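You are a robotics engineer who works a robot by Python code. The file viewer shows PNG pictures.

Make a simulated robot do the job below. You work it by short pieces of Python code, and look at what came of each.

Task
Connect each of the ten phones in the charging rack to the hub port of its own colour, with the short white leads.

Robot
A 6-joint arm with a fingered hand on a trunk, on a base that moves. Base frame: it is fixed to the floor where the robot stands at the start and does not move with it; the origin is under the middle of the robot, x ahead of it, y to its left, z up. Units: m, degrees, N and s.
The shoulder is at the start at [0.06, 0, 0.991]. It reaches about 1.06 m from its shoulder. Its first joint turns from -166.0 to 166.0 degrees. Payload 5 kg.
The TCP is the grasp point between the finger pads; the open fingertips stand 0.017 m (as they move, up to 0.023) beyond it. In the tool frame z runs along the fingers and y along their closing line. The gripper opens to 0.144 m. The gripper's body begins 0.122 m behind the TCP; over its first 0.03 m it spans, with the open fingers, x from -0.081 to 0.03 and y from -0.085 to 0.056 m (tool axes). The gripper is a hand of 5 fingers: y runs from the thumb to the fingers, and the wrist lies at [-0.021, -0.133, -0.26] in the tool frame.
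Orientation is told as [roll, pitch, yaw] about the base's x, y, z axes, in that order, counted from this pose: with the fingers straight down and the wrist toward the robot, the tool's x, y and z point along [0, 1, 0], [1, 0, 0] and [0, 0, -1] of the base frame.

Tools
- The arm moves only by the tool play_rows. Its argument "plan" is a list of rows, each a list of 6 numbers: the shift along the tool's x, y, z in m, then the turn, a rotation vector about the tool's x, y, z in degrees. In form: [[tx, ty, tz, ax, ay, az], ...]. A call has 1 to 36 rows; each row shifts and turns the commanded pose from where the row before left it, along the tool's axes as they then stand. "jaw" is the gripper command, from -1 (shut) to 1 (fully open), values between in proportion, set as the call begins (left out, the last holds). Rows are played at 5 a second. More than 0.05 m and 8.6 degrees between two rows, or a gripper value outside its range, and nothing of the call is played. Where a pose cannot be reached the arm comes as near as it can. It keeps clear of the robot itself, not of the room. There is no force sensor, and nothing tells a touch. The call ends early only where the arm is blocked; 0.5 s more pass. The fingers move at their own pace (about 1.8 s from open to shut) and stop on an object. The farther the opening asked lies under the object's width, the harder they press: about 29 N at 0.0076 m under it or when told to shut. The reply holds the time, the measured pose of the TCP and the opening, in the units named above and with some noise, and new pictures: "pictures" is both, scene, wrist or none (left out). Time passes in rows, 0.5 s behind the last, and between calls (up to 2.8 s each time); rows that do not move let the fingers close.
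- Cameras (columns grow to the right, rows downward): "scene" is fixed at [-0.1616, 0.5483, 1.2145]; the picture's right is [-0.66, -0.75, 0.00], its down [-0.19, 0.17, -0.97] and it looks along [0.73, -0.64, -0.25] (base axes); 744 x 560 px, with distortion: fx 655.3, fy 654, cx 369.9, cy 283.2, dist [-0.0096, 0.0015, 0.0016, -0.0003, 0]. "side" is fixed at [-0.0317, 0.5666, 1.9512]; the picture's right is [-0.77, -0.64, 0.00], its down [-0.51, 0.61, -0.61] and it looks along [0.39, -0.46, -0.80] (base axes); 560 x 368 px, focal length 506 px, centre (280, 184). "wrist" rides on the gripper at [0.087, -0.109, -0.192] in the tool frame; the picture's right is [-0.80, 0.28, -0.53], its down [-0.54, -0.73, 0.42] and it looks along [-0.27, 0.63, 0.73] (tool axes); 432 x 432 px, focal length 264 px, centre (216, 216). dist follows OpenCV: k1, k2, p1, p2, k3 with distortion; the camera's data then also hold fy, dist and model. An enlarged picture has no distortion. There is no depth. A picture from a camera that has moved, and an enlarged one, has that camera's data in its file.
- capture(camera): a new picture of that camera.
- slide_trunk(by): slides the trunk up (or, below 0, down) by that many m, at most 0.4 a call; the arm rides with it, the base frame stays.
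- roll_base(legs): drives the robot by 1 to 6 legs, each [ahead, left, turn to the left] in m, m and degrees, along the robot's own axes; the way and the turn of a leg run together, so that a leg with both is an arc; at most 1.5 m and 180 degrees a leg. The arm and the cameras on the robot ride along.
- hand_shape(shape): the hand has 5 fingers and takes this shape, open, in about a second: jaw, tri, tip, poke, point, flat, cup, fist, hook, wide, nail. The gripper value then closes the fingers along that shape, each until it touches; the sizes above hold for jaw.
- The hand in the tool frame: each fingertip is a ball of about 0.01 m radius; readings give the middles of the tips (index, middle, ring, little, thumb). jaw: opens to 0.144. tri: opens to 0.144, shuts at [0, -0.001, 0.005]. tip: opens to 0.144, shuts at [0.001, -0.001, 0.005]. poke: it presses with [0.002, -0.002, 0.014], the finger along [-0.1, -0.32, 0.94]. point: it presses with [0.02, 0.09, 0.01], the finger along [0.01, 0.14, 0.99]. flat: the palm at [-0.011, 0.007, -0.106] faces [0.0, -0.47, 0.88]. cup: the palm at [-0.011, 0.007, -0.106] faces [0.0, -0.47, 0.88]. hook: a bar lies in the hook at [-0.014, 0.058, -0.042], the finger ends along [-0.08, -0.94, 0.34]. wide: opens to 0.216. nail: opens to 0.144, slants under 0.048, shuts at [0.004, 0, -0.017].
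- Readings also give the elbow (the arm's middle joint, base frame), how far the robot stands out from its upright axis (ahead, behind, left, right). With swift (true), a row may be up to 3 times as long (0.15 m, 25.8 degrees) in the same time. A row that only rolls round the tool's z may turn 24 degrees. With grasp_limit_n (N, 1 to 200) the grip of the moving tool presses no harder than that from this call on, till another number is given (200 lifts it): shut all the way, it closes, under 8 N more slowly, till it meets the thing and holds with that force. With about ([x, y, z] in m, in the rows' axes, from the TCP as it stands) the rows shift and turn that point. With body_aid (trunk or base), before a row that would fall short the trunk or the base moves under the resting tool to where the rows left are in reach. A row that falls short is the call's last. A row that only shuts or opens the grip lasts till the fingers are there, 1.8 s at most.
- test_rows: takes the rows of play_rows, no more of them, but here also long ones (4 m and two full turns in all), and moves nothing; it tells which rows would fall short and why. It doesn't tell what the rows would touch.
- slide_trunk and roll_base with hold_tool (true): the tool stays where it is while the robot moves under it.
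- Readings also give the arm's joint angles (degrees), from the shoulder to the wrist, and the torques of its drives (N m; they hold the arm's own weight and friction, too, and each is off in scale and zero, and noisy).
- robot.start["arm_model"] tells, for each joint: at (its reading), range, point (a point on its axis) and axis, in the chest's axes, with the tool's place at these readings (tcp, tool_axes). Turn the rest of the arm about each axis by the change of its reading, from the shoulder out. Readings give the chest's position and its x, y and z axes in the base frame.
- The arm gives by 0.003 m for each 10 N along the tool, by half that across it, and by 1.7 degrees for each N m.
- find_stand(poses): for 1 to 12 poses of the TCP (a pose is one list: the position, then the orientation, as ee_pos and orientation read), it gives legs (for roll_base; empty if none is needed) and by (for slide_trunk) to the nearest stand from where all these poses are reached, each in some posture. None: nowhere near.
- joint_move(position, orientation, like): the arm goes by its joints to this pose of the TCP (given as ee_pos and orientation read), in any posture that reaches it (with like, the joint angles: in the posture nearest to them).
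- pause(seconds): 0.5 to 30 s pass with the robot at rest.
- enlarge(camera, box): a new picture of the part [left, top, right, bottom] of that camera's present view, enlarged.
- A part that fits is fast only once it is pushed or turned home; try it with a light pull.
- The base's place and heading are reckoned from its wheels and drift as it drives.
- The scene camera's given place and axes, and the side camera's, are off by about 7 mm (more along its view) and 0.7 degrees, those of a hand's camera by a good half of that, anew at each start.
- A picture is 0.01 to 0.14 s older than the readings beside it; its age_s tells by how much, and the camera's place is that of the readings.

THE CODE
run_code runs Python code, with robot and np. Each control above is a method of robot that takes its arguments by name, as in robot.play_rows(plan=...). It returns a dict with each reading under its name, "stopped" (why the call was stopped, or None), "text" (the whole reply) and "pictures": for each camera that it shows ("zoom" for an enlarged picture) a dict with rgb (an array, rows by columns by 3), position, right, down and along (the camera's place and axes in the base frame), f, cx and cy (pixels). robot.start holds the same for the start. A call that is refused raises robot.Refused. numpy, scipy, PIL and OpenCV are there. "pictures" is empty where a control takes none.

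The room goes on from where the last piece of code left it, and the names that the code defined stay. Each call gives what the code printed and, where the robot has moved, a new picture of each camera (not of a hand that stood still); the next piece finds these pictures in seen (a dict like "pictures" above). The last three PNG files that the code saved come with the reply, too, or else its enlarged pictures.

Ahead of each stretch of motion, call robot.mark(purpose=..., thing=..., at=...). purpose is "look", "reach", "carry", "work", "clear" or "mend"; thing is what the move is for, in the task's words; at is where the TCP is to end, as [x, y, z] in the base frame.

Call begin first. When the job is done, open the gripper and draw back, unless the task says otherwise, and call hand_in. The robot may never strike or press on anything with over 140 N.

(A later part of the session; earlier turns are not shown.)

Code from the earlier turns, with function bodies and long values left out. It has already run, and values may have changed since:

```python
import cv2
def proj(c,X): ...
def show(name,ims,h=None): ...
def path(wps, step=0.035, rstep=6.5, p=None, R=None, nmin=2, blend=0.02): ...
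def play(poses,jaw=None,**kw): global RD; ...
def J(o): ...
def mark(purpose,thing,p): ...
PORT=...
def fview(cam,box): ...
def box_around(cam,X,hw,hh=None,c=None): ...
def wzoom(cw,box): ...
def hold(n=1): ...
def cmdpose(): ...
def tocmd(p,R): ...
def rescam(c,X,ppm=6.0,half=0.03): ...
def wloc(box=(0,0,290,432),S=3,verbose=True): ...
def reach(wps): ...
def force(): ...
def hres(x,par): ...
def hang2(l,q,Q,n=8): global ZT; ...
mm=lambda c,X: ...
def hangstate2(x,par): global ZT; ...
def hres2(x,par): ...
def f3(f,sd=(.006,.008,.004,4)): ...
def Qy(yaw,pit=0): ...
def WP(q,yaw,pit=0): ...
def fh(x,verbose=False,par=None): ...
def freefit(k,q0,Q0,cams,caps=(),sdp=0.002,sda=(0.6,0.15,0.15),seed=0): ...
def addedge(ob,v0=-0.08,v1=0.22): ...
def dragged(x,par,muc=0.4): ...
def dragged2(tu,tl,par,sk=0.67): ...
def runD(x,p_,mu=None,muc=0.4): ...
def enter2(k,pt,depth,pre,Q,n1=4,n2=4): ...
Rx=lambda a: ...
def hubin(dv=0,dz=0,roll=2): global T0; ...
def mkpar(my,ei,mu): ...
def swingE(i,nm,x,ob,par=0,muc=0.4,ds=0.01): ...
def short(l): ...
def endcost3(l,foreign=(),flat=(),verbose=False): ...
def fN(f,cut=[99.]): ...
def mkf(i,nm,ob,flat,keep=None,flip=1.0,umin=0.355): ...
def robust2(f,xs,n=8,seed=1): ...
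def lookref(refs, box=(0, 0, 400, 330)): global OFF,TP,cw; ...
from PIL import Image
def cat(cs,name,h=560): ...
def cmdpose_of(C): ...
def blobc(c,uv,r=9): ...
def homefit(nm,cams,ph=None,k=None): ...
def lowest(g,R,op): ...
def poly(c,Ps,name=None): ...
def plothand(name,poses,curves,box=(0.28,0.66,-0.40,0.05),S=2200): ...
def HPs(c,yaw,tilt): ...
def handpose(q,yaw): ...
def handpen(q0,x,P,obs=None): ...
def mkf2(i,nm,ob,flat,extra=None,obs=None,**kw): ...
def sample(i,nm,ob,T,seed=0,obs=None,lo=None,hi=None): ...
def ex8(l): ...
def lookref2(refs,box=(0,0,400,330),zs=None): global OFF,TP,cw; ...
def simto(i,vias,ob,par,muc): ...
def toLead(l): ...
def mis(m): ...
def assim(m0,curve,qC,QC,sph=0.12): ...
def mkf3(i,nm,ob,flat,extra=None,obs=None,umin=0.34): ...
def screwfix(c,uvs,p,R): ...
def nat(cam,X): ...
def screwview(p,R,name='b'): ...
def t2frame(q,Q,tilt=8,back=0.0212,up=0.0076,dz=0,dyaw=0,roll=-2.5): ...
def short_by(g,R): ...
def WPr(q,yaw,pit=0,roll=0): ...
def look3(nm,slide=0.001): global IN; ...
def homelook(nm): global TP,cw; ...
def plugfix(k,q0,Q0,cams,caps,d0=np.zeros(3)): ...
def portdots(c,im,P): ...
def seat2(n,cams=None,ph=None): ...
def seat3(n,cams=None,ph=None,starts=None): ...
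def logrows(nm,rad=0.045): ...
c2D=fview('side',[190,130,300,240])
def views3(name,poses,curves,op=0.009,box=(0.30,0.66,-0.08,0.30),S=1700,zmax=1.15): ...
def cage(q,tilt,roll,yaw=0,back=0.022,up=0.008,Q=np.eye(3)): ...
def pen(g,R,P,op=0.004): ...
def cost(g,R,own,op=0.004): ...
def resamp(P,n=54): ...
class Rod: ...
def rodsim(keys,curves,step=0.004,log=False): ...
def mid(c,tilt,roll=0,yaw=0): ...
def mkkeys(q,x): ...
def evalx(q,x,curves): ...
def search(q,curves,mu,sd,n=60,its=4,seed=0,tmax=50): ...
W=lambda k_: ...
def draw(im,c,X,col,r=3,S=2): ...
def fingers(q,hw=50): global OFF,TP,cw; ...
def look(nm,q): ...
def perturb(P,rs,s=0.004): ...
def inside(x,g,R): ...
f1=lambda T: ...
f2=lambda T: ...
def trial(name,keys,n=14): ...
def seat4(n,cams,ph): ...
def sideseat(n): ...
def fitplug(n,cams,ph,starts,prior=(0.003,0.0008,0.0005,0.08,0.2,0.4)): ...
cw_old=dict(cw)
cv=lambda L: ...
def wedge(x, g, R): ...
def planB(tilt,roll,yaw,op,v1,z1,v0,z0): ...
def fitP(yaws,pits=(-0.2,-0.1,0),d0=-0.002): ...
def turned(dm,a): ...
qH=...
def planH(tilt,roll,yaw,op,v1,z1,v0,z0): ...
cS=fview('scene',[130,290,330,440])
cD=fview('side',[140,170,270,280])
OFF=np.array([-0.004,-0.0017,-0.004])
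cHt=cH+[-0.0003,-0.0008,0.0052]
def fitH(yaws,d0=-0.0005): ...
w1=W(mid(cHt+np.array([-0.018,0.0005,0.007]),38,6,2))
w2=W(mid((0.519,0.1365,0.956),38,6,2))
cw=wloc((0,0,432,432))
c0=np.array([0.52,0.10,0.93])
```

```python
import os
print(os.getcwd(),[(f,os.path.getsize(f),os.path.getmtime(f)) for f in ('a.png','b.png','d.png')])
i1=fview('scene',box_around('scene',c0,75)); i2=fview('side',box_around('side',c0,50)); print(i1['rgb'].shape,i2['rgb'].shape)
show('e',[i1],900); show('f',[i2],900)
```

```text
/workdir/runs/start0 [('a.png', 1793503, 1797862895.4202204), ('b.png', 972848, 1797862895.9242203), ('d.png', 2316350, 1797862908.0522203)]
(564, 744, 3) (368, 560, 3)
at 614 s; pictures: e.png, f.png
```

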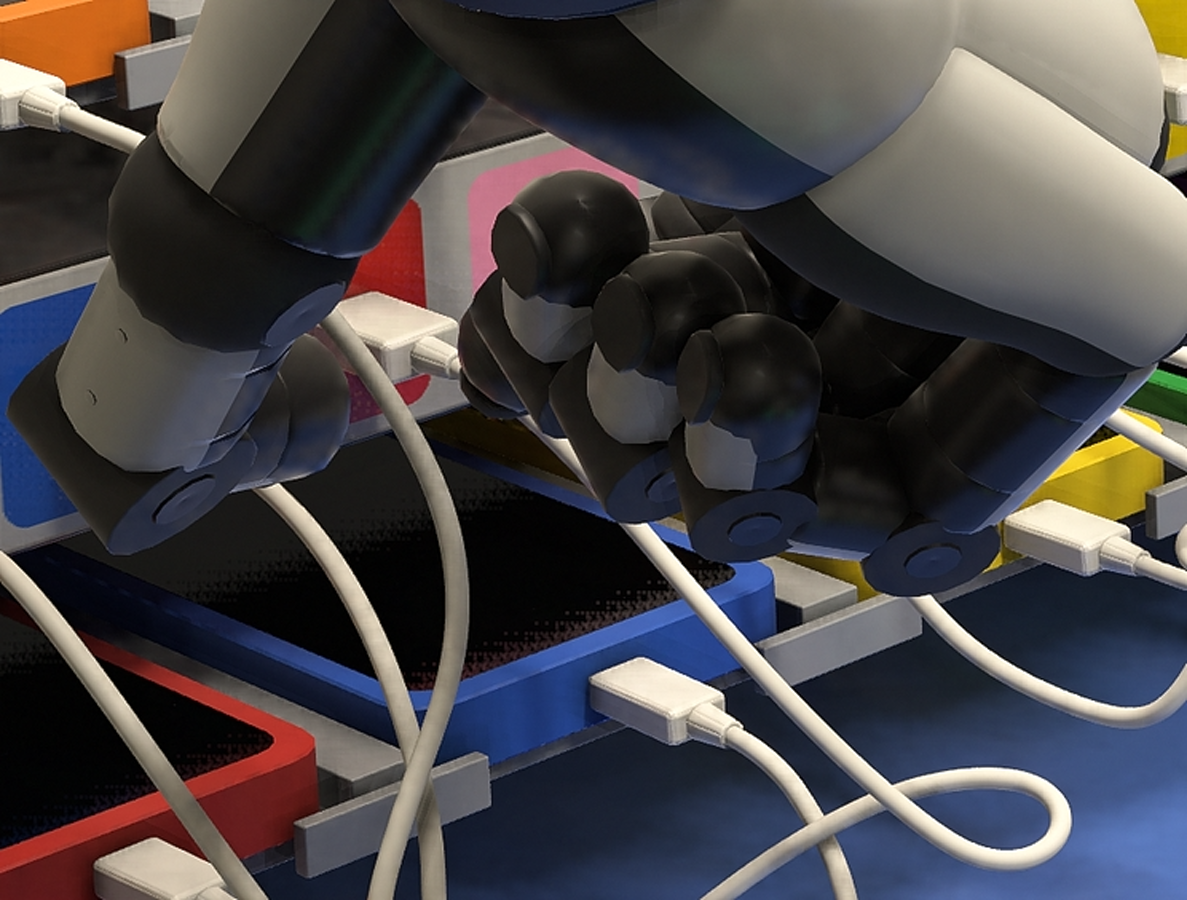

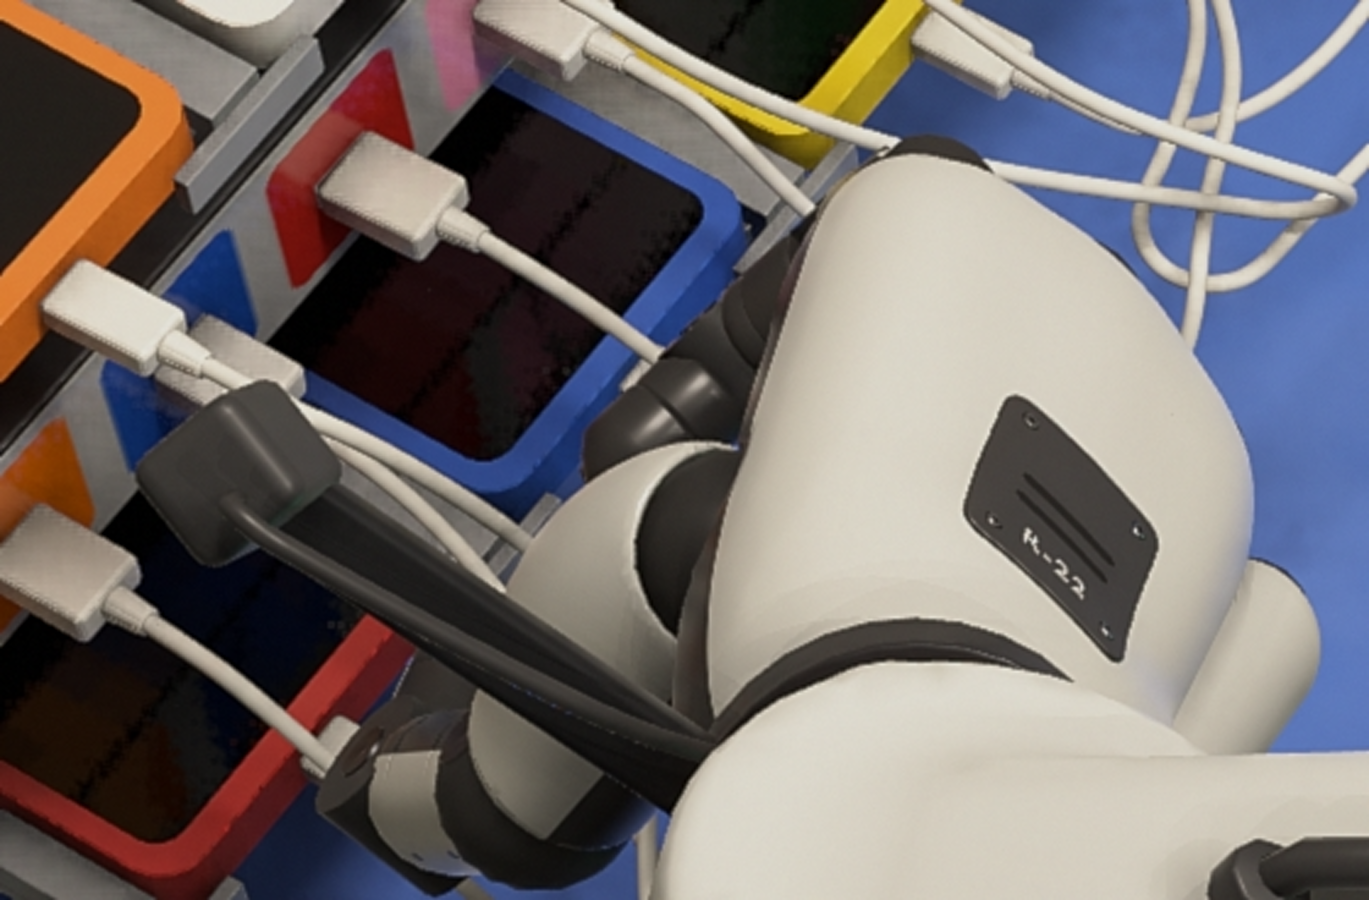

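```python
w3=W(mid((0.468,0.134,0.968),38,6,2)); w4=HPs((0.41,0.132,0.995),0,33)
print(reach([w3,w4]))
mark('clear','leads in the charging rack',tocmd(*w4)[0])
play(path([tocmd(*w3),tocmd(*w4)],step=0.024))
print(force())
cw=wloc((0,0,432,432))
show('b',[cw],900)
```

```text
ok
t 615.4 stop None cmd [420.1 132.5 982.7] open 0.0242 tips [  2.9  23.4 -15.5   3.5 -25.4 -19. ] tq [0.22, -17.29, 0.34, -17.27, -3.11, -0.76, -0.07] chz 0.871
0.6
loc inliers 219 d [ 1.2 -0.8  1. ]
at 615 s; pictures: scene, wrist, side, b.png
```

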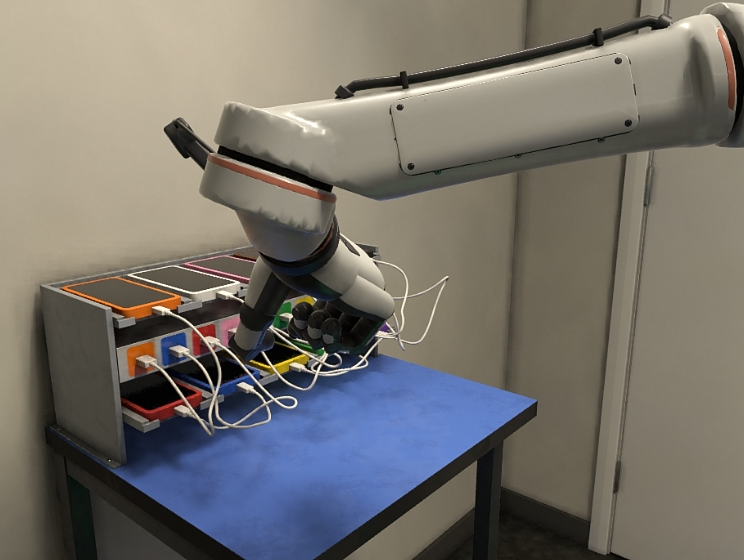

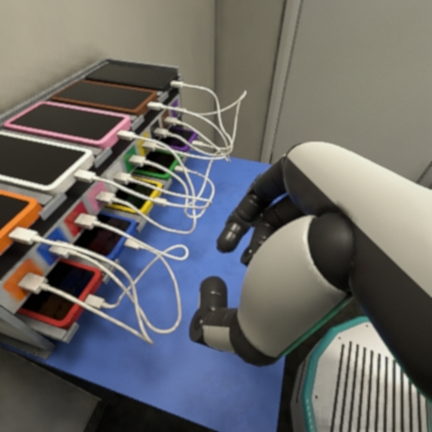

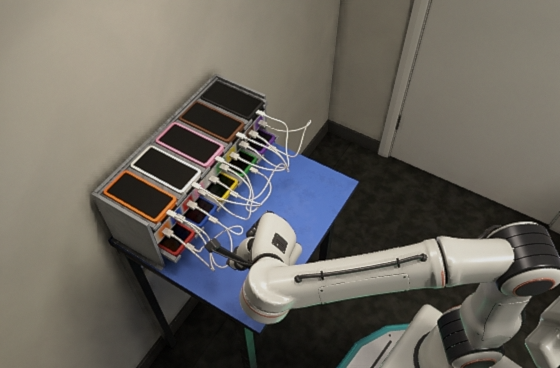

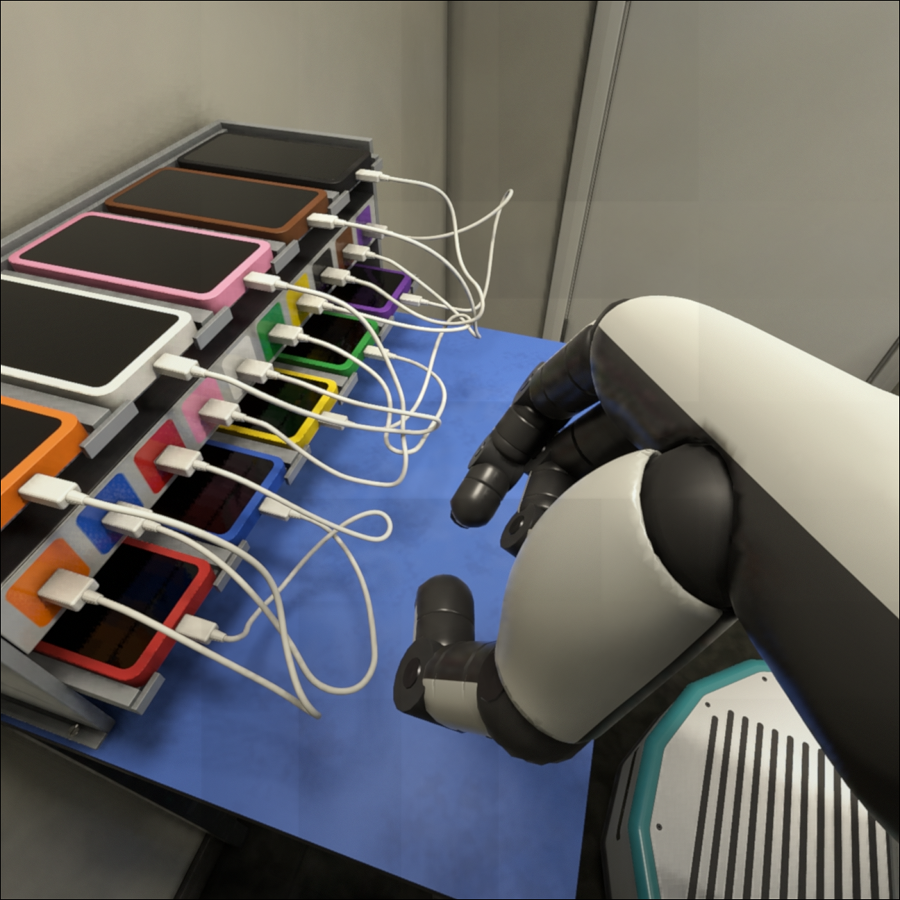

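```python
ims={}
for n in ['Horange','Hblue','Hred','Porange','Pred','Pblue','Pwhite']:
    try: ims[n]=seat3(n)
    except Exception as e: print(n,'err',e)
show('a',ims['Hblue'],500); show('b',ims['Hred'],500); show('c',ims['Pblue'],500)
```

```text
Horange front - port [-0.13  0.36  0.05] [ 0.4 -1.  -0.2] phone [0. 0. 0.] 110
Hblue front - port [-0.1   0.3  -0.08] [ 1.7 -2.1  0.3] phone [0. 0. 0.] 84
Hred front - port [-0.43  0.1  -0.09] [ 0.1 -2.   2.8] phone [0. 0. 0.] 90
Porange front - port [ 0.08  0.1  -0.11] [ 3.9 -0.7  1.4] phone [-0.69 -0.31  0.  ] 96
Pred front - port [ 0.43  0.3  -0.  ] [ 0.4 -0.2  0.1] phone [ 0.87  0.5  -0.02] 92
Pblue front - port [ 0.37 -0.02 -0.13] [ 0.5 -2.1  0.2] phone [-1.17  0.6  -0.16] 92
Pwhite front - port [ 0.37  0.18 -0.22] [-0.2 -1.8  0.1] phone [-0.73 -0.25  0.06] 94
at 615 s; pictures: a.png, b.png, c.png
```

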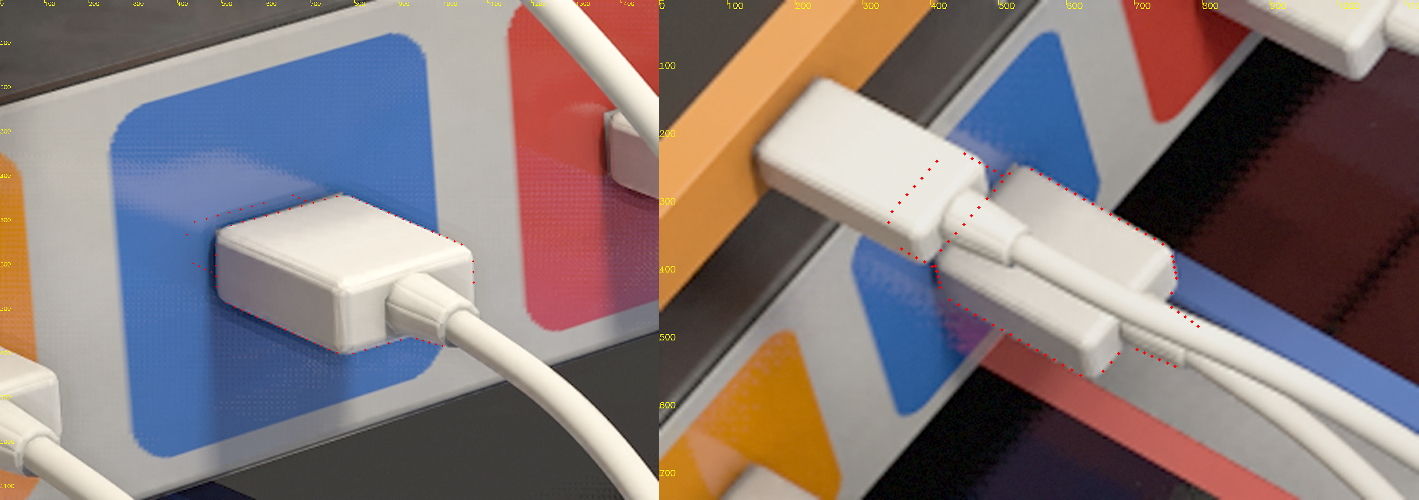

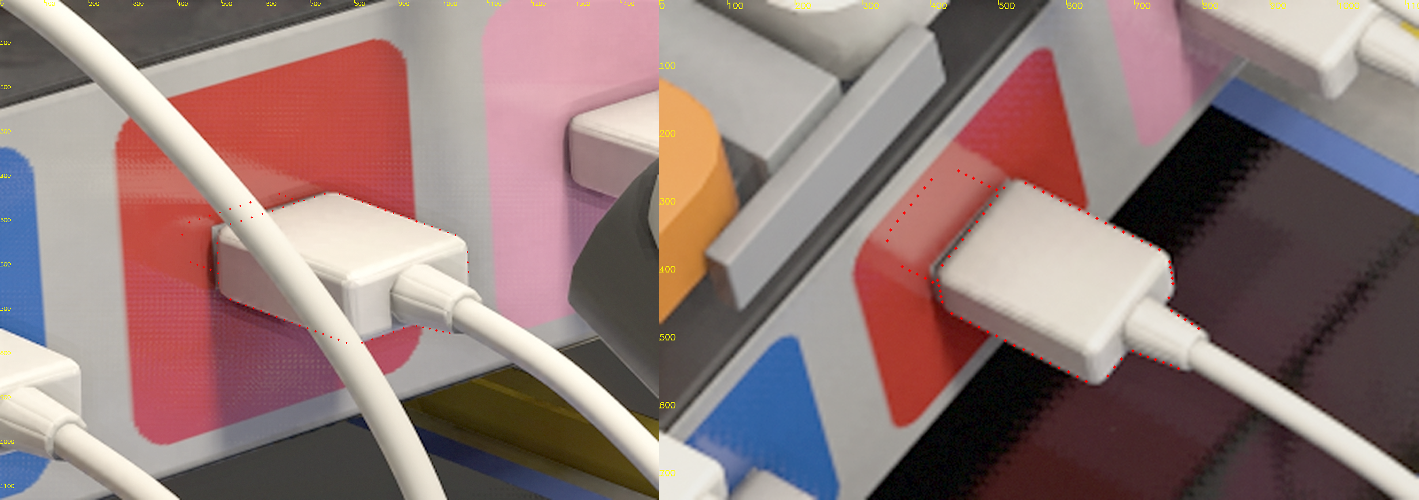

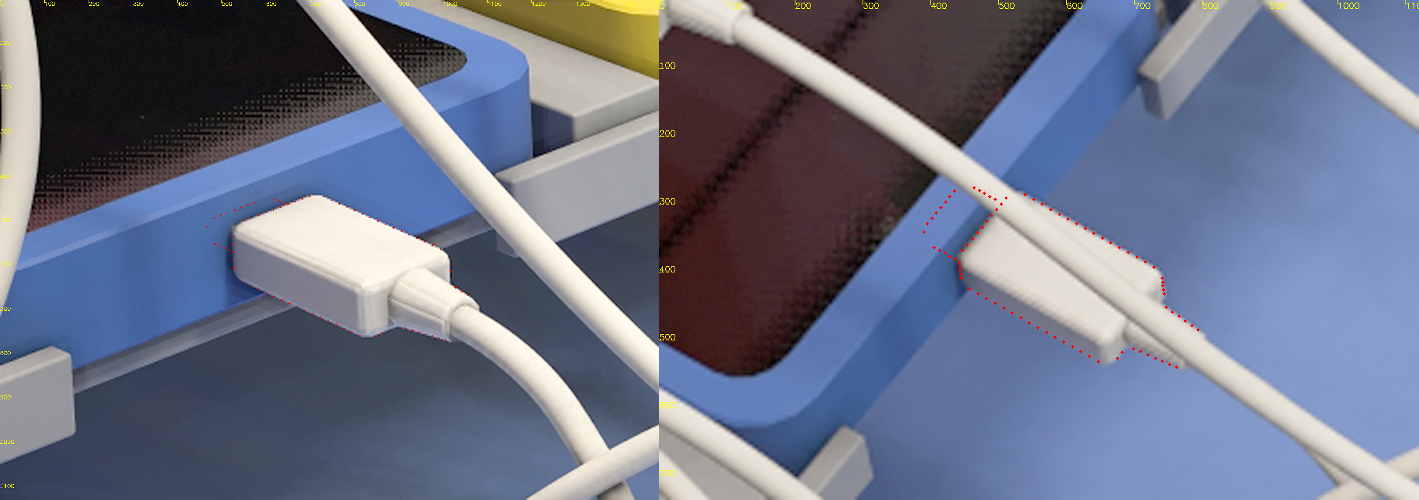

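```python
def closeups(names,hw=(9,8,14)):
    rows=[]
    for n in names:
        c0=PORT[n]-[0.002,0,0]
        r=[]
        for cam,h in zip(('scene','side'),hw):
            c=fview(cam,box_around(cam,c0,h*1.6)); r.append(rescam(c,c0,8.0)['raw'] if False else c['rgb'])
        r.append(wzoom(cw,box_around('wrist',c0,hw[2]))['rgb'])
        rows.append(np.hstack([cv2.resize(i,(int(i.shape[1]*330/i.shape[0]),330),interpolation=cv2.INTER_CUBIC) for i in r]))
    w=min(r.shape[1] for r in rows); return np.vstack([r[:,:w] for r in rows])
Image.fromarray(closeups(['Horange','Hblue','Hred'])).save('a.png')
for i in range(3): seat3('Hred')
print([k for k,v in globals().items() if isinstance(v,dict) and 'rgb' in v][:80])
```

```text
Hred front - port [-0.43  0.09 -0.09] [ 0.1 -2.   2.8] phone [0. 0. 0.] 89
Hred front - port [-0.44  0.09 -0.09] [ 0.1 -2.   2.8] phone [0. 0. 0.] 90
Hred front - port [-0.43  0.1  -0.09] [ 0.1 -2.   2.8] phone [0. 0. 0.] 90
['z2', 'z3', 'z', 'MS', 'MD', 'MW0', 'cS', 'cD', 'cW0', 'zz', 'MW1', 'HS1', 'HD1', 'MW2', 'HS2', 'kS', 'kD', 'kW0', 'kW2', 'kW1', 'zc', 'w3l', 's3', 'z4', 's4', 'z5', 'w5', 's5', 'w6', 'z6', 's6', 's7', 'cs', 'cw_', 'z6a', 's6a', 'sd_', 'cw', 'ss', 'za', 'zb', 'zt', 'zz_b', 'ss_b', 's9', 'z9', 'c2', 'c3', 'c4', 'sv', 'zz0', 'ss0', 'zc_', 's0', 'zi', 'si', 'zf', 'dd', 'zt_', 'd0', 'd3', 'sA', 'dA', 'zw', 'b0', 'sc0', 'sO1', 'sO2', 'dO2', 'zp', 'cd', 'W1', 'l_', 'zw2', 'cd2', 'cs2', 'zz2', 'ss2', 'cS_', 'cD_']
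at 615 s; pictures: a.png
```

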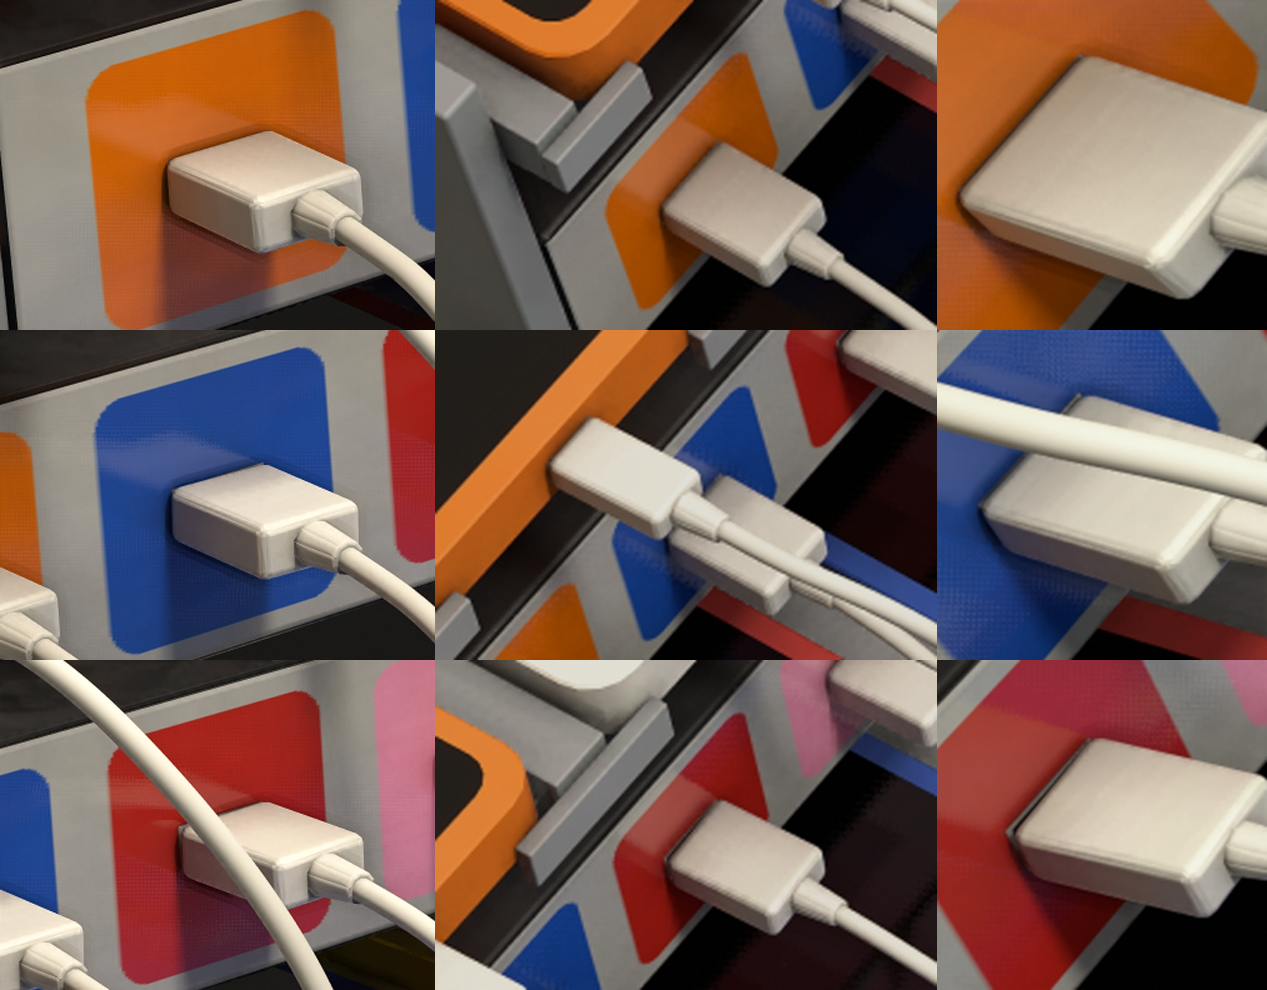

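```python
cands=[]
def scan(k,v):
    if isinstance(v,dict) and 'rgb' in v and 'R' in v and 'p' in v:
        try:
            uv=proj(v,PORT['Hred']-[0.011,0,0]); h,w=v['rgb'].shape[:2]
            dist=(PORT['Hred']-v['p'])@v['R'][2]
            if dist>0 and 30<uv[0]<w-30 and 30<uv[1]<h-30: cands.append((k,v,v['f']/dist/1e3))
        except Exception as e: pass
for k,v in list(globals().items()):
    if k in('cands','v','k'): continue
    scan(k,v)
    if isinstance(v,(list,tuple)) and len(v)<40:
        for i,x in enumerate(v): scan(f'{k}[{i}]',x)
    elif isinstance(v,dict) and len(v)<40 and 'rgb' not in v:
        for kk,x in v.items(): scan(f'{k}[{kk}]',x)
print([(k,round(s,1)) for k,v,s in cands])
tiles=[]
for k,v,s in cands:
    if s<1.8: continue
    r=rescam(v,PORT['Hred']-[0.008,0,0],5.0); im=r['raw']; uv=proj(r,PORT['Hred']-[0.008,0,0]).astype(int)
    t=cv2.getRectSubPix(np.ascontiguousarray(im).astype(np.uint8),(200,170),(float(uv[0]),float(uv[1])))
    cv2.putText(t,k,(2,14),0,0.5,(255,255,0),1); tiles.append(t)
while len(tiles)%8: tiles.append(np.zeros_like(tiles[0]))
Image.fromarray(np.vstack([np.hstack(tiles[i:i+8]) for i in range(0,len(tiles),8)])).save('a.png')
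```

```text
[('cS', np.float64(2.8)), ('cD', np.float64(1.4)), ('cW0', np.float64(3.3)), ('kS', np.float64(4.6)), ('kD', np.float64(2.4)), ('kW2', np.float64(4.1)), ('kW1', np.float64(2.3)), ('VIEWS[0]', np.float64(4.6)), ('VIEWS[1]', np.float64(2.4)), ('VIEWS[3]', np.float64(2.3)), ('VIEWS[4]', np.float64(4.1)), ('w3l', np.float64(2.0)), ('WV[0]', np.float64(2.3)), ('WV[1]', np.float64(4.1)), ('WV[2]', np.float64(2.0)), ('z5', np.float64(11.3)), ('w5', np.float64(3.7)), ('w6', np.float64(4.2)), ('cs', np.float64(1.7)), ('cw', np.float64(2.3)), ('VW[0]', np.float64(4.1)), ('VW[1]', np.float64(2.0)), ('VW[2]', np.float64(3.7)), ('VW[3]', np.float64(3.7)), ('VW[4]', np.float64(4.2)), ('VW[5]', np.float64(3.6)), ('si', np.float64(3.8)), ('sc0', np.float64(0.8)), ('sO2', np.float64(1.4)), ('dO2', np.float64(0.9)), ('zp', np.float64(4.6)), ('i1', np.float64(3.8)), ('i2', np.float64(2.3)), ('c2D', np.float64(1.4)), ('cW', np.float64(1.6)), ('cw_old', np.float64(2.4)), ('cW_old', np.float64(1.6))]
at 615 s; pictures: a.png
```

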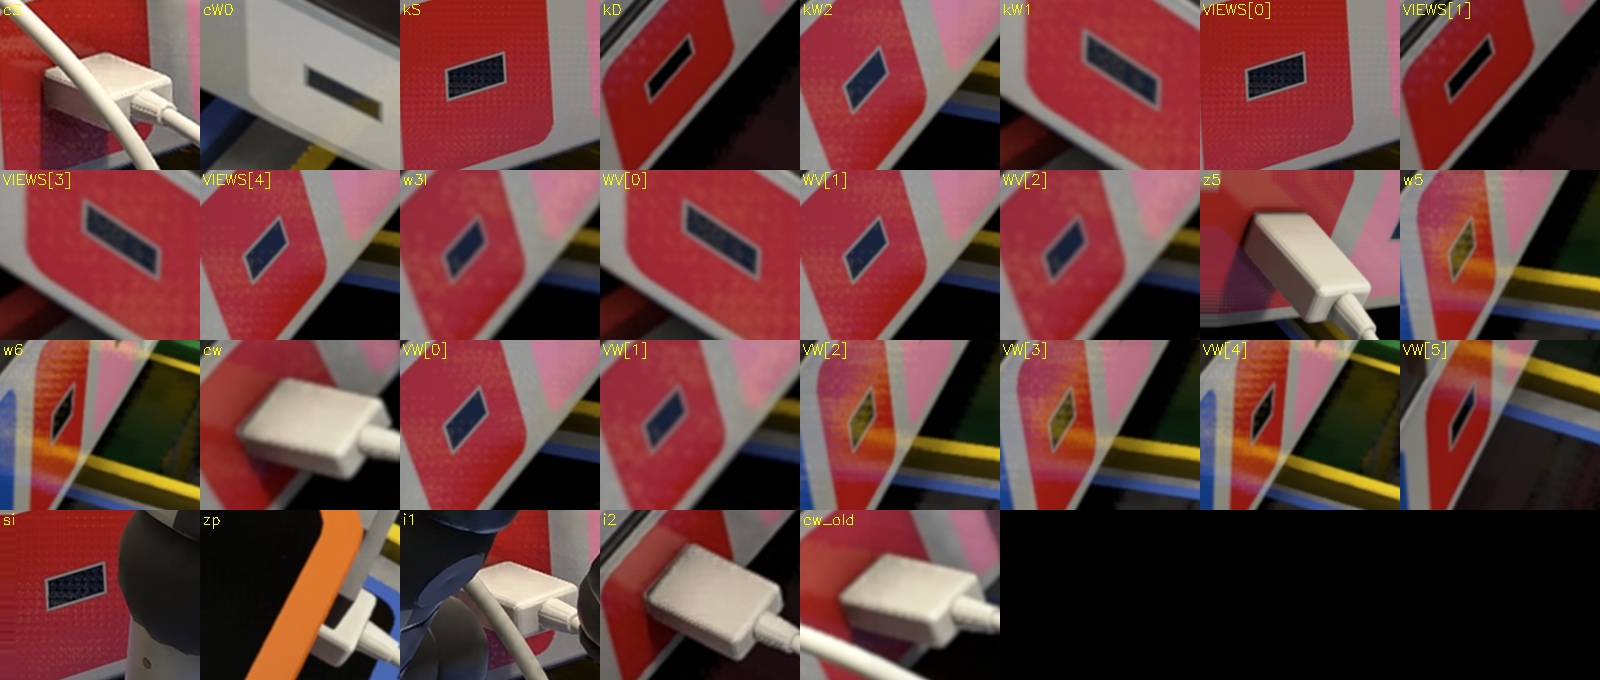

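```python
for nm,cams in (('cS,cD',[cS,cD]),('cS',[cS]),('cw_old',[cw_old]),('cw',[cw]),('c2D',[c2D]),('cD',[cD]),('i2',[i2])):
    print(nm,end=' ')
    try: seat3('Hred',cams=cams)
    except Exception as e: print(e)
show('a',[cS,cw_old],600); show('b',[cD,c2D],600)
```

```text
cS,cD Hred front - port [-0.27  0.45  0.08] [ 0.1 -2.1  0.5] phone [0. 0. 0.] 71
cS Hred front - port [ 0.01  0.26 -0.02] [ 0.2 -2.   0.2] phone [0. 0. 0.] 44
cw_old Hred front - port [-0.23  0.23  0.46] [ 0.2 -3.1 -0.2] phone [0. 0. 0.] 29
cw Hred front - port [-2.83  1.67  2.66] [-2.3 -1.4  2.1] phone [0. 0. 0.] 28
c2D Hred front - port [-0.21  0.3   0.08] [-0.8 -2.3 -0.1] phone [0. 0. 0.] 24
cD Hred front - port [-0.28  0.39  0.07] [-0.6 -2.1  0.4] phone [0. 0. 0.] 29
i2 Hred front - port [-1.02  0.27  0.36] [-1.  -0.   1.9] phone [0. 0. 0.] 37
at 615 s; pictures: a.png, b.png
```

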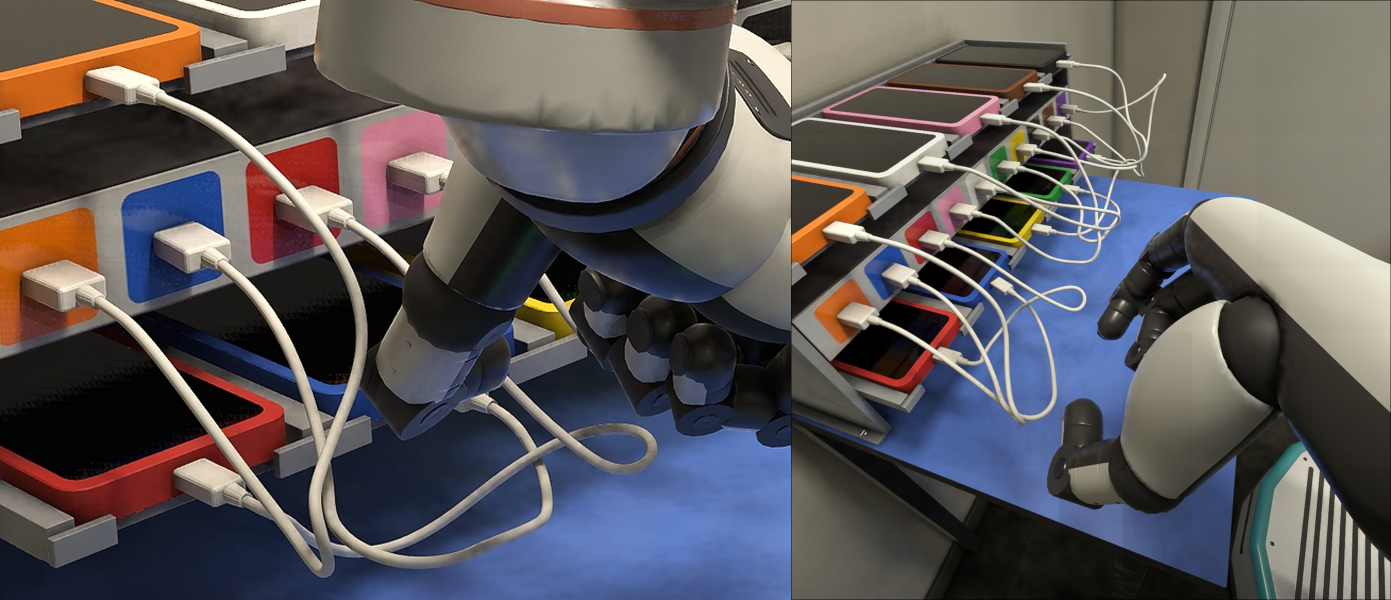

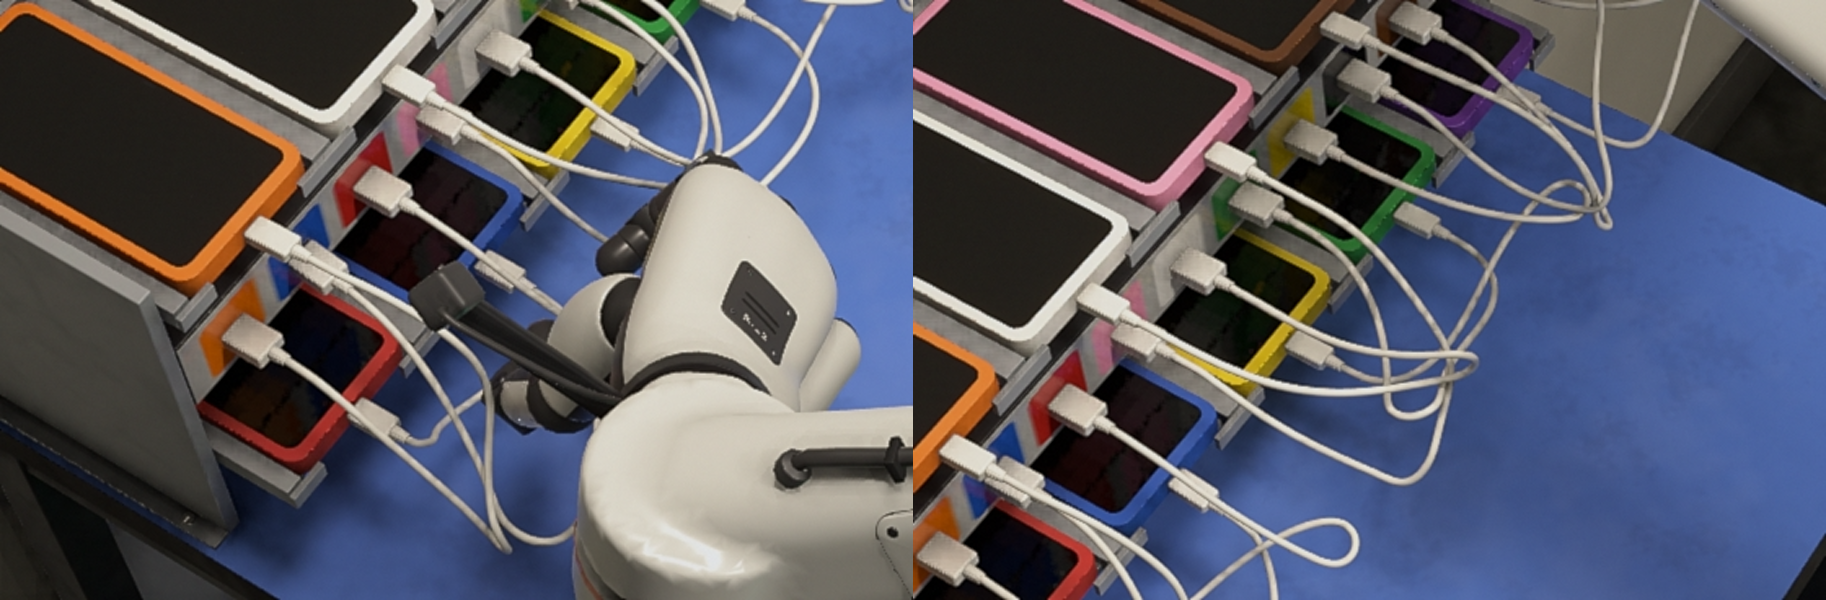

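```python
HN=['Horange','Hblue','Hred','Hpink','Hwhite','Hgreen','Hyellow','Hblack','Hbrown','Hpurple']
ims={}
for n in HN:
    q0=PORT[n]-[0.0113,0,0]
    ims[n]=seat3(n,cams=[wzoom(cw,box_around('wrist',q0,20)),fview('side',box_around('side',q0,16))])
def tile(names,fn,h=300):
    rows=[np.hstack([cv2.resize(i,(int(i.shape[1]*h/i.shape[0]),h)) for i in ims[n]]) for n in names]
    w=min(r.shape[1] for r in rows); rows=[r[:,:w] for r in rows]
    while len(rows)%2: rows.append(np.zeros_like(rows[0]))
    Image.fromarray(np.vstack([np.hstack(rows[i:i+2]) for i in range(0,len(rows),2)])).save(fn+'.png')
tile(HN[:6],'a'); tile(HN[6:],'b')
```

```text
Horange front - port [ 0.71 -0.   -0.56] [ 1.3 -4.7  1. ] phone [0. 0. 0.] 75
Hblue front - port [-0.41  0.33  0.18] [ 2.2 -1.1  0.2] phone [0. 0. 0.] 60
Hred front - port [-0.92  0.33  0.46] [-0.2 -0.8  2.2] phone [0. 0. 0.] 100
Hpink front - port [-0.2   0.27  0.3 ] [-0.6  0.5 -0.1] phone [0. 0. 0.] 82
Hwhite front - port [-0.23  0.53  0.39] [ 1.   0.9 -0.3] phone [0. 0. 0.] 75
Hgreen front - port [-0.56  0.33  0.49] [-0.4  0.5  1.6] phone [0. 0. 0.] 82
Hyellow front - port [-0.36  0.64  0.61] [-1.   1.5  0.1] phone [0. 0. 0.] 85
Hblack front - port [-0.36  0.69  0.8 ] [ 0.6 -0.5  0.3] phone [0. 0. 0.] 79
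Hbrown front - port [-0.62  0.93  0.89] [ 0.9 -0.  -0.8] phone [0. 0. 0.] 75
Hpurple front - port [-0.65  0.97  1.29] [ 2.8 -2.1  0.9] phone [0. 0. 0.] 53
at 615 s; pictures: a.png, b.png
```

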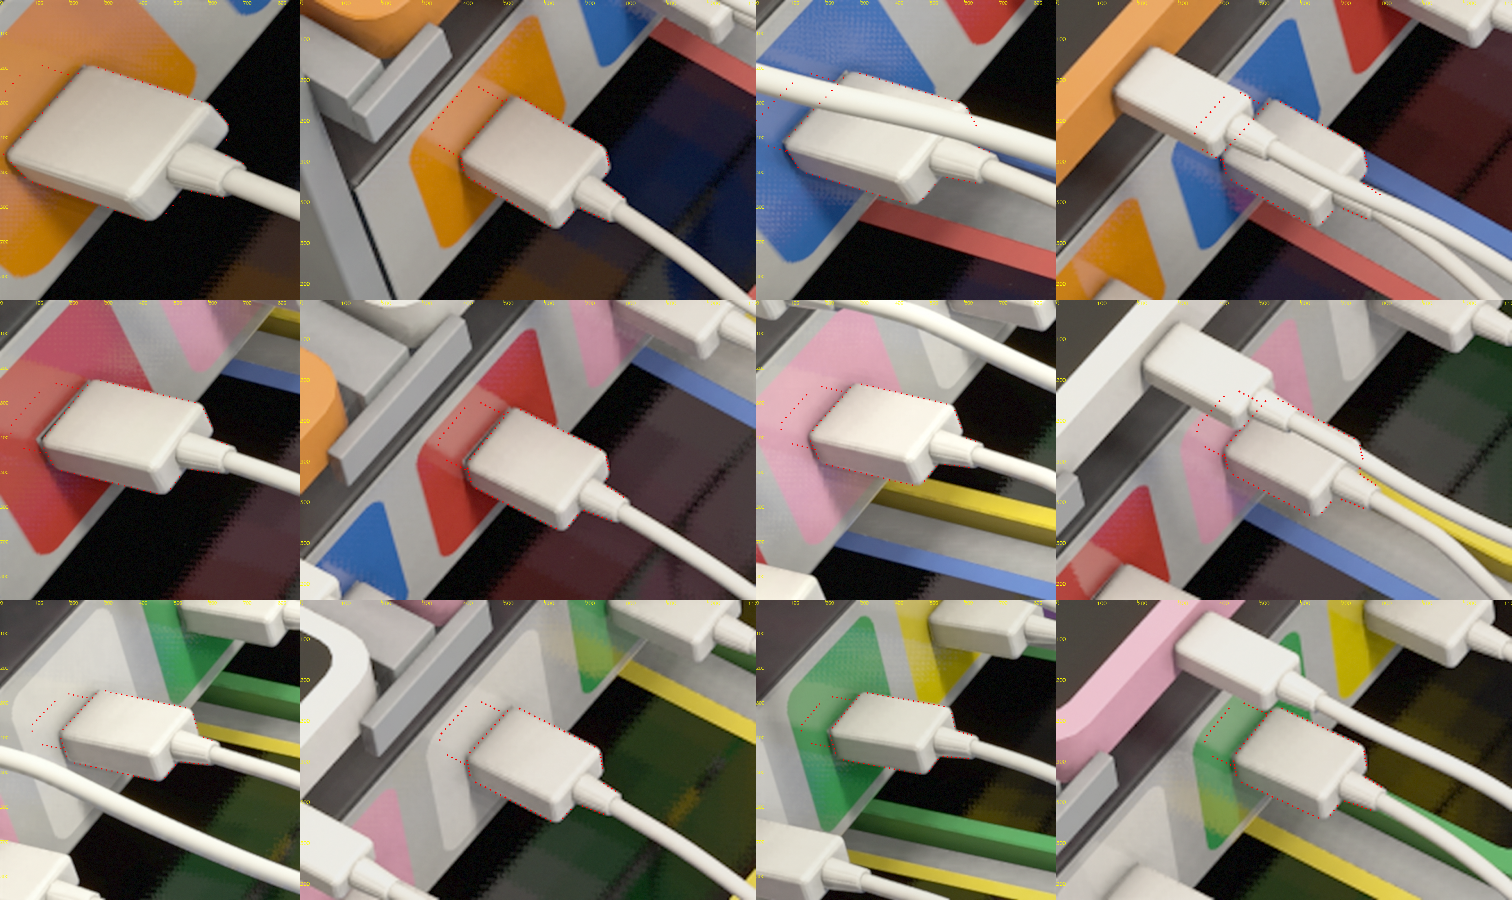

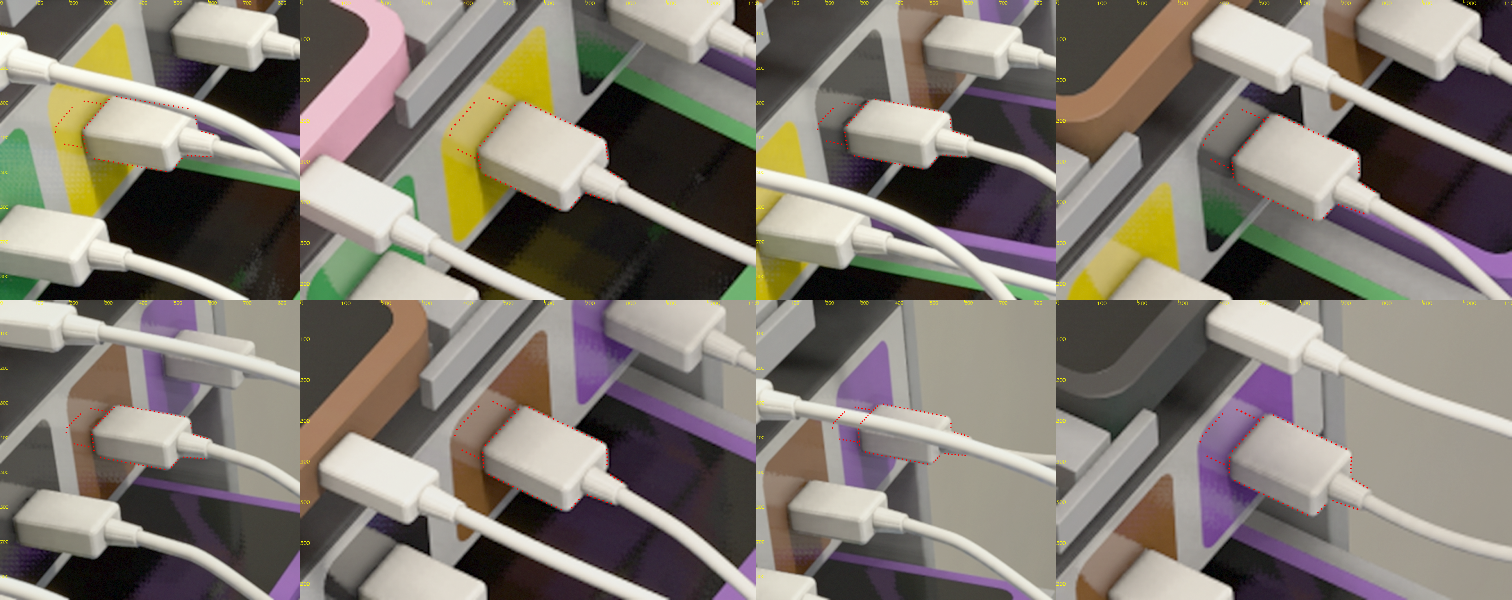

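```python
def closeups(names,hw=(7,6,12),h=400):
    rows=[]
    for n in names:
        c0=PORT[n]-[0.004,0,0]; r=[]
        for cam,h_ in zip(('scene','side'),hw):
            c=fview(cam,box_around(cam,c0,h_*1.6)); r.append(c['rgb'])
        r.append(wzoom(cw,box_around('wrist',c0,hw[2]))['rgb'])
        rows.append(np.hstack([cv2.resize(i,(int(i.shape[1]*h/i.shape[0]),h),interpolation=cv2.INTER_CUBIC) for i in r]))
    w=min(r.shape[1] for r in rows); return np.vstack([r[:,:w] for r in rows])
Image.fromarray(closeups(['Porange','Pwhite'])).save('a.png')
Image.fromarray(closeups(['Pred','Pblue'])).save('b.png')
for n in PORT: print(n,np.round(PORT[n],4))
```

```text
Porange [0.6077 0.1526 0.986 ]
Pwhite [0.6077 0.0583 0.986 ]
Ppink [ 0.6078 -0.0359  0.986 ]
Pbrown [ 0.6078 -0.1302  0.986 ]
Pblack [ 0.6078 -0.2244  0.986 ]
Horange [0.6159 0.1716 0.925 ]
Hblue [0.6159 0.1254 0.925 ]
Hred [0.6159 0.0793 0.925 ]
Hpink [0.6159 0.0332 0.925 ]
Hwhite [ 0.6159 -0.0129  0.925 ]
Hgreen [ 0.6159 -0.059   0.925 ]
Hyellow [ 0.6159 -0.1052  0.925 ]
Hblack [ 0.6159 -0.1513  0.925 ]
Hbrown [ 0.6159 -0.1974  0.925 ]
Hpurple [ 0.6159 -0.2435  0.925 ]
Pred [0.573  0.1526 0.8658]
Pblue [0.5739 0.0583 0.8658]
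Pyellow [ 0.5734 -0.0359  0.8658]
Pgreen [ 0.5734 -0.1302  0.8658]
Ppurple [ 0.5734 -0.2244  0.8658]
at 615 s; pictures: a.png, b.png
```

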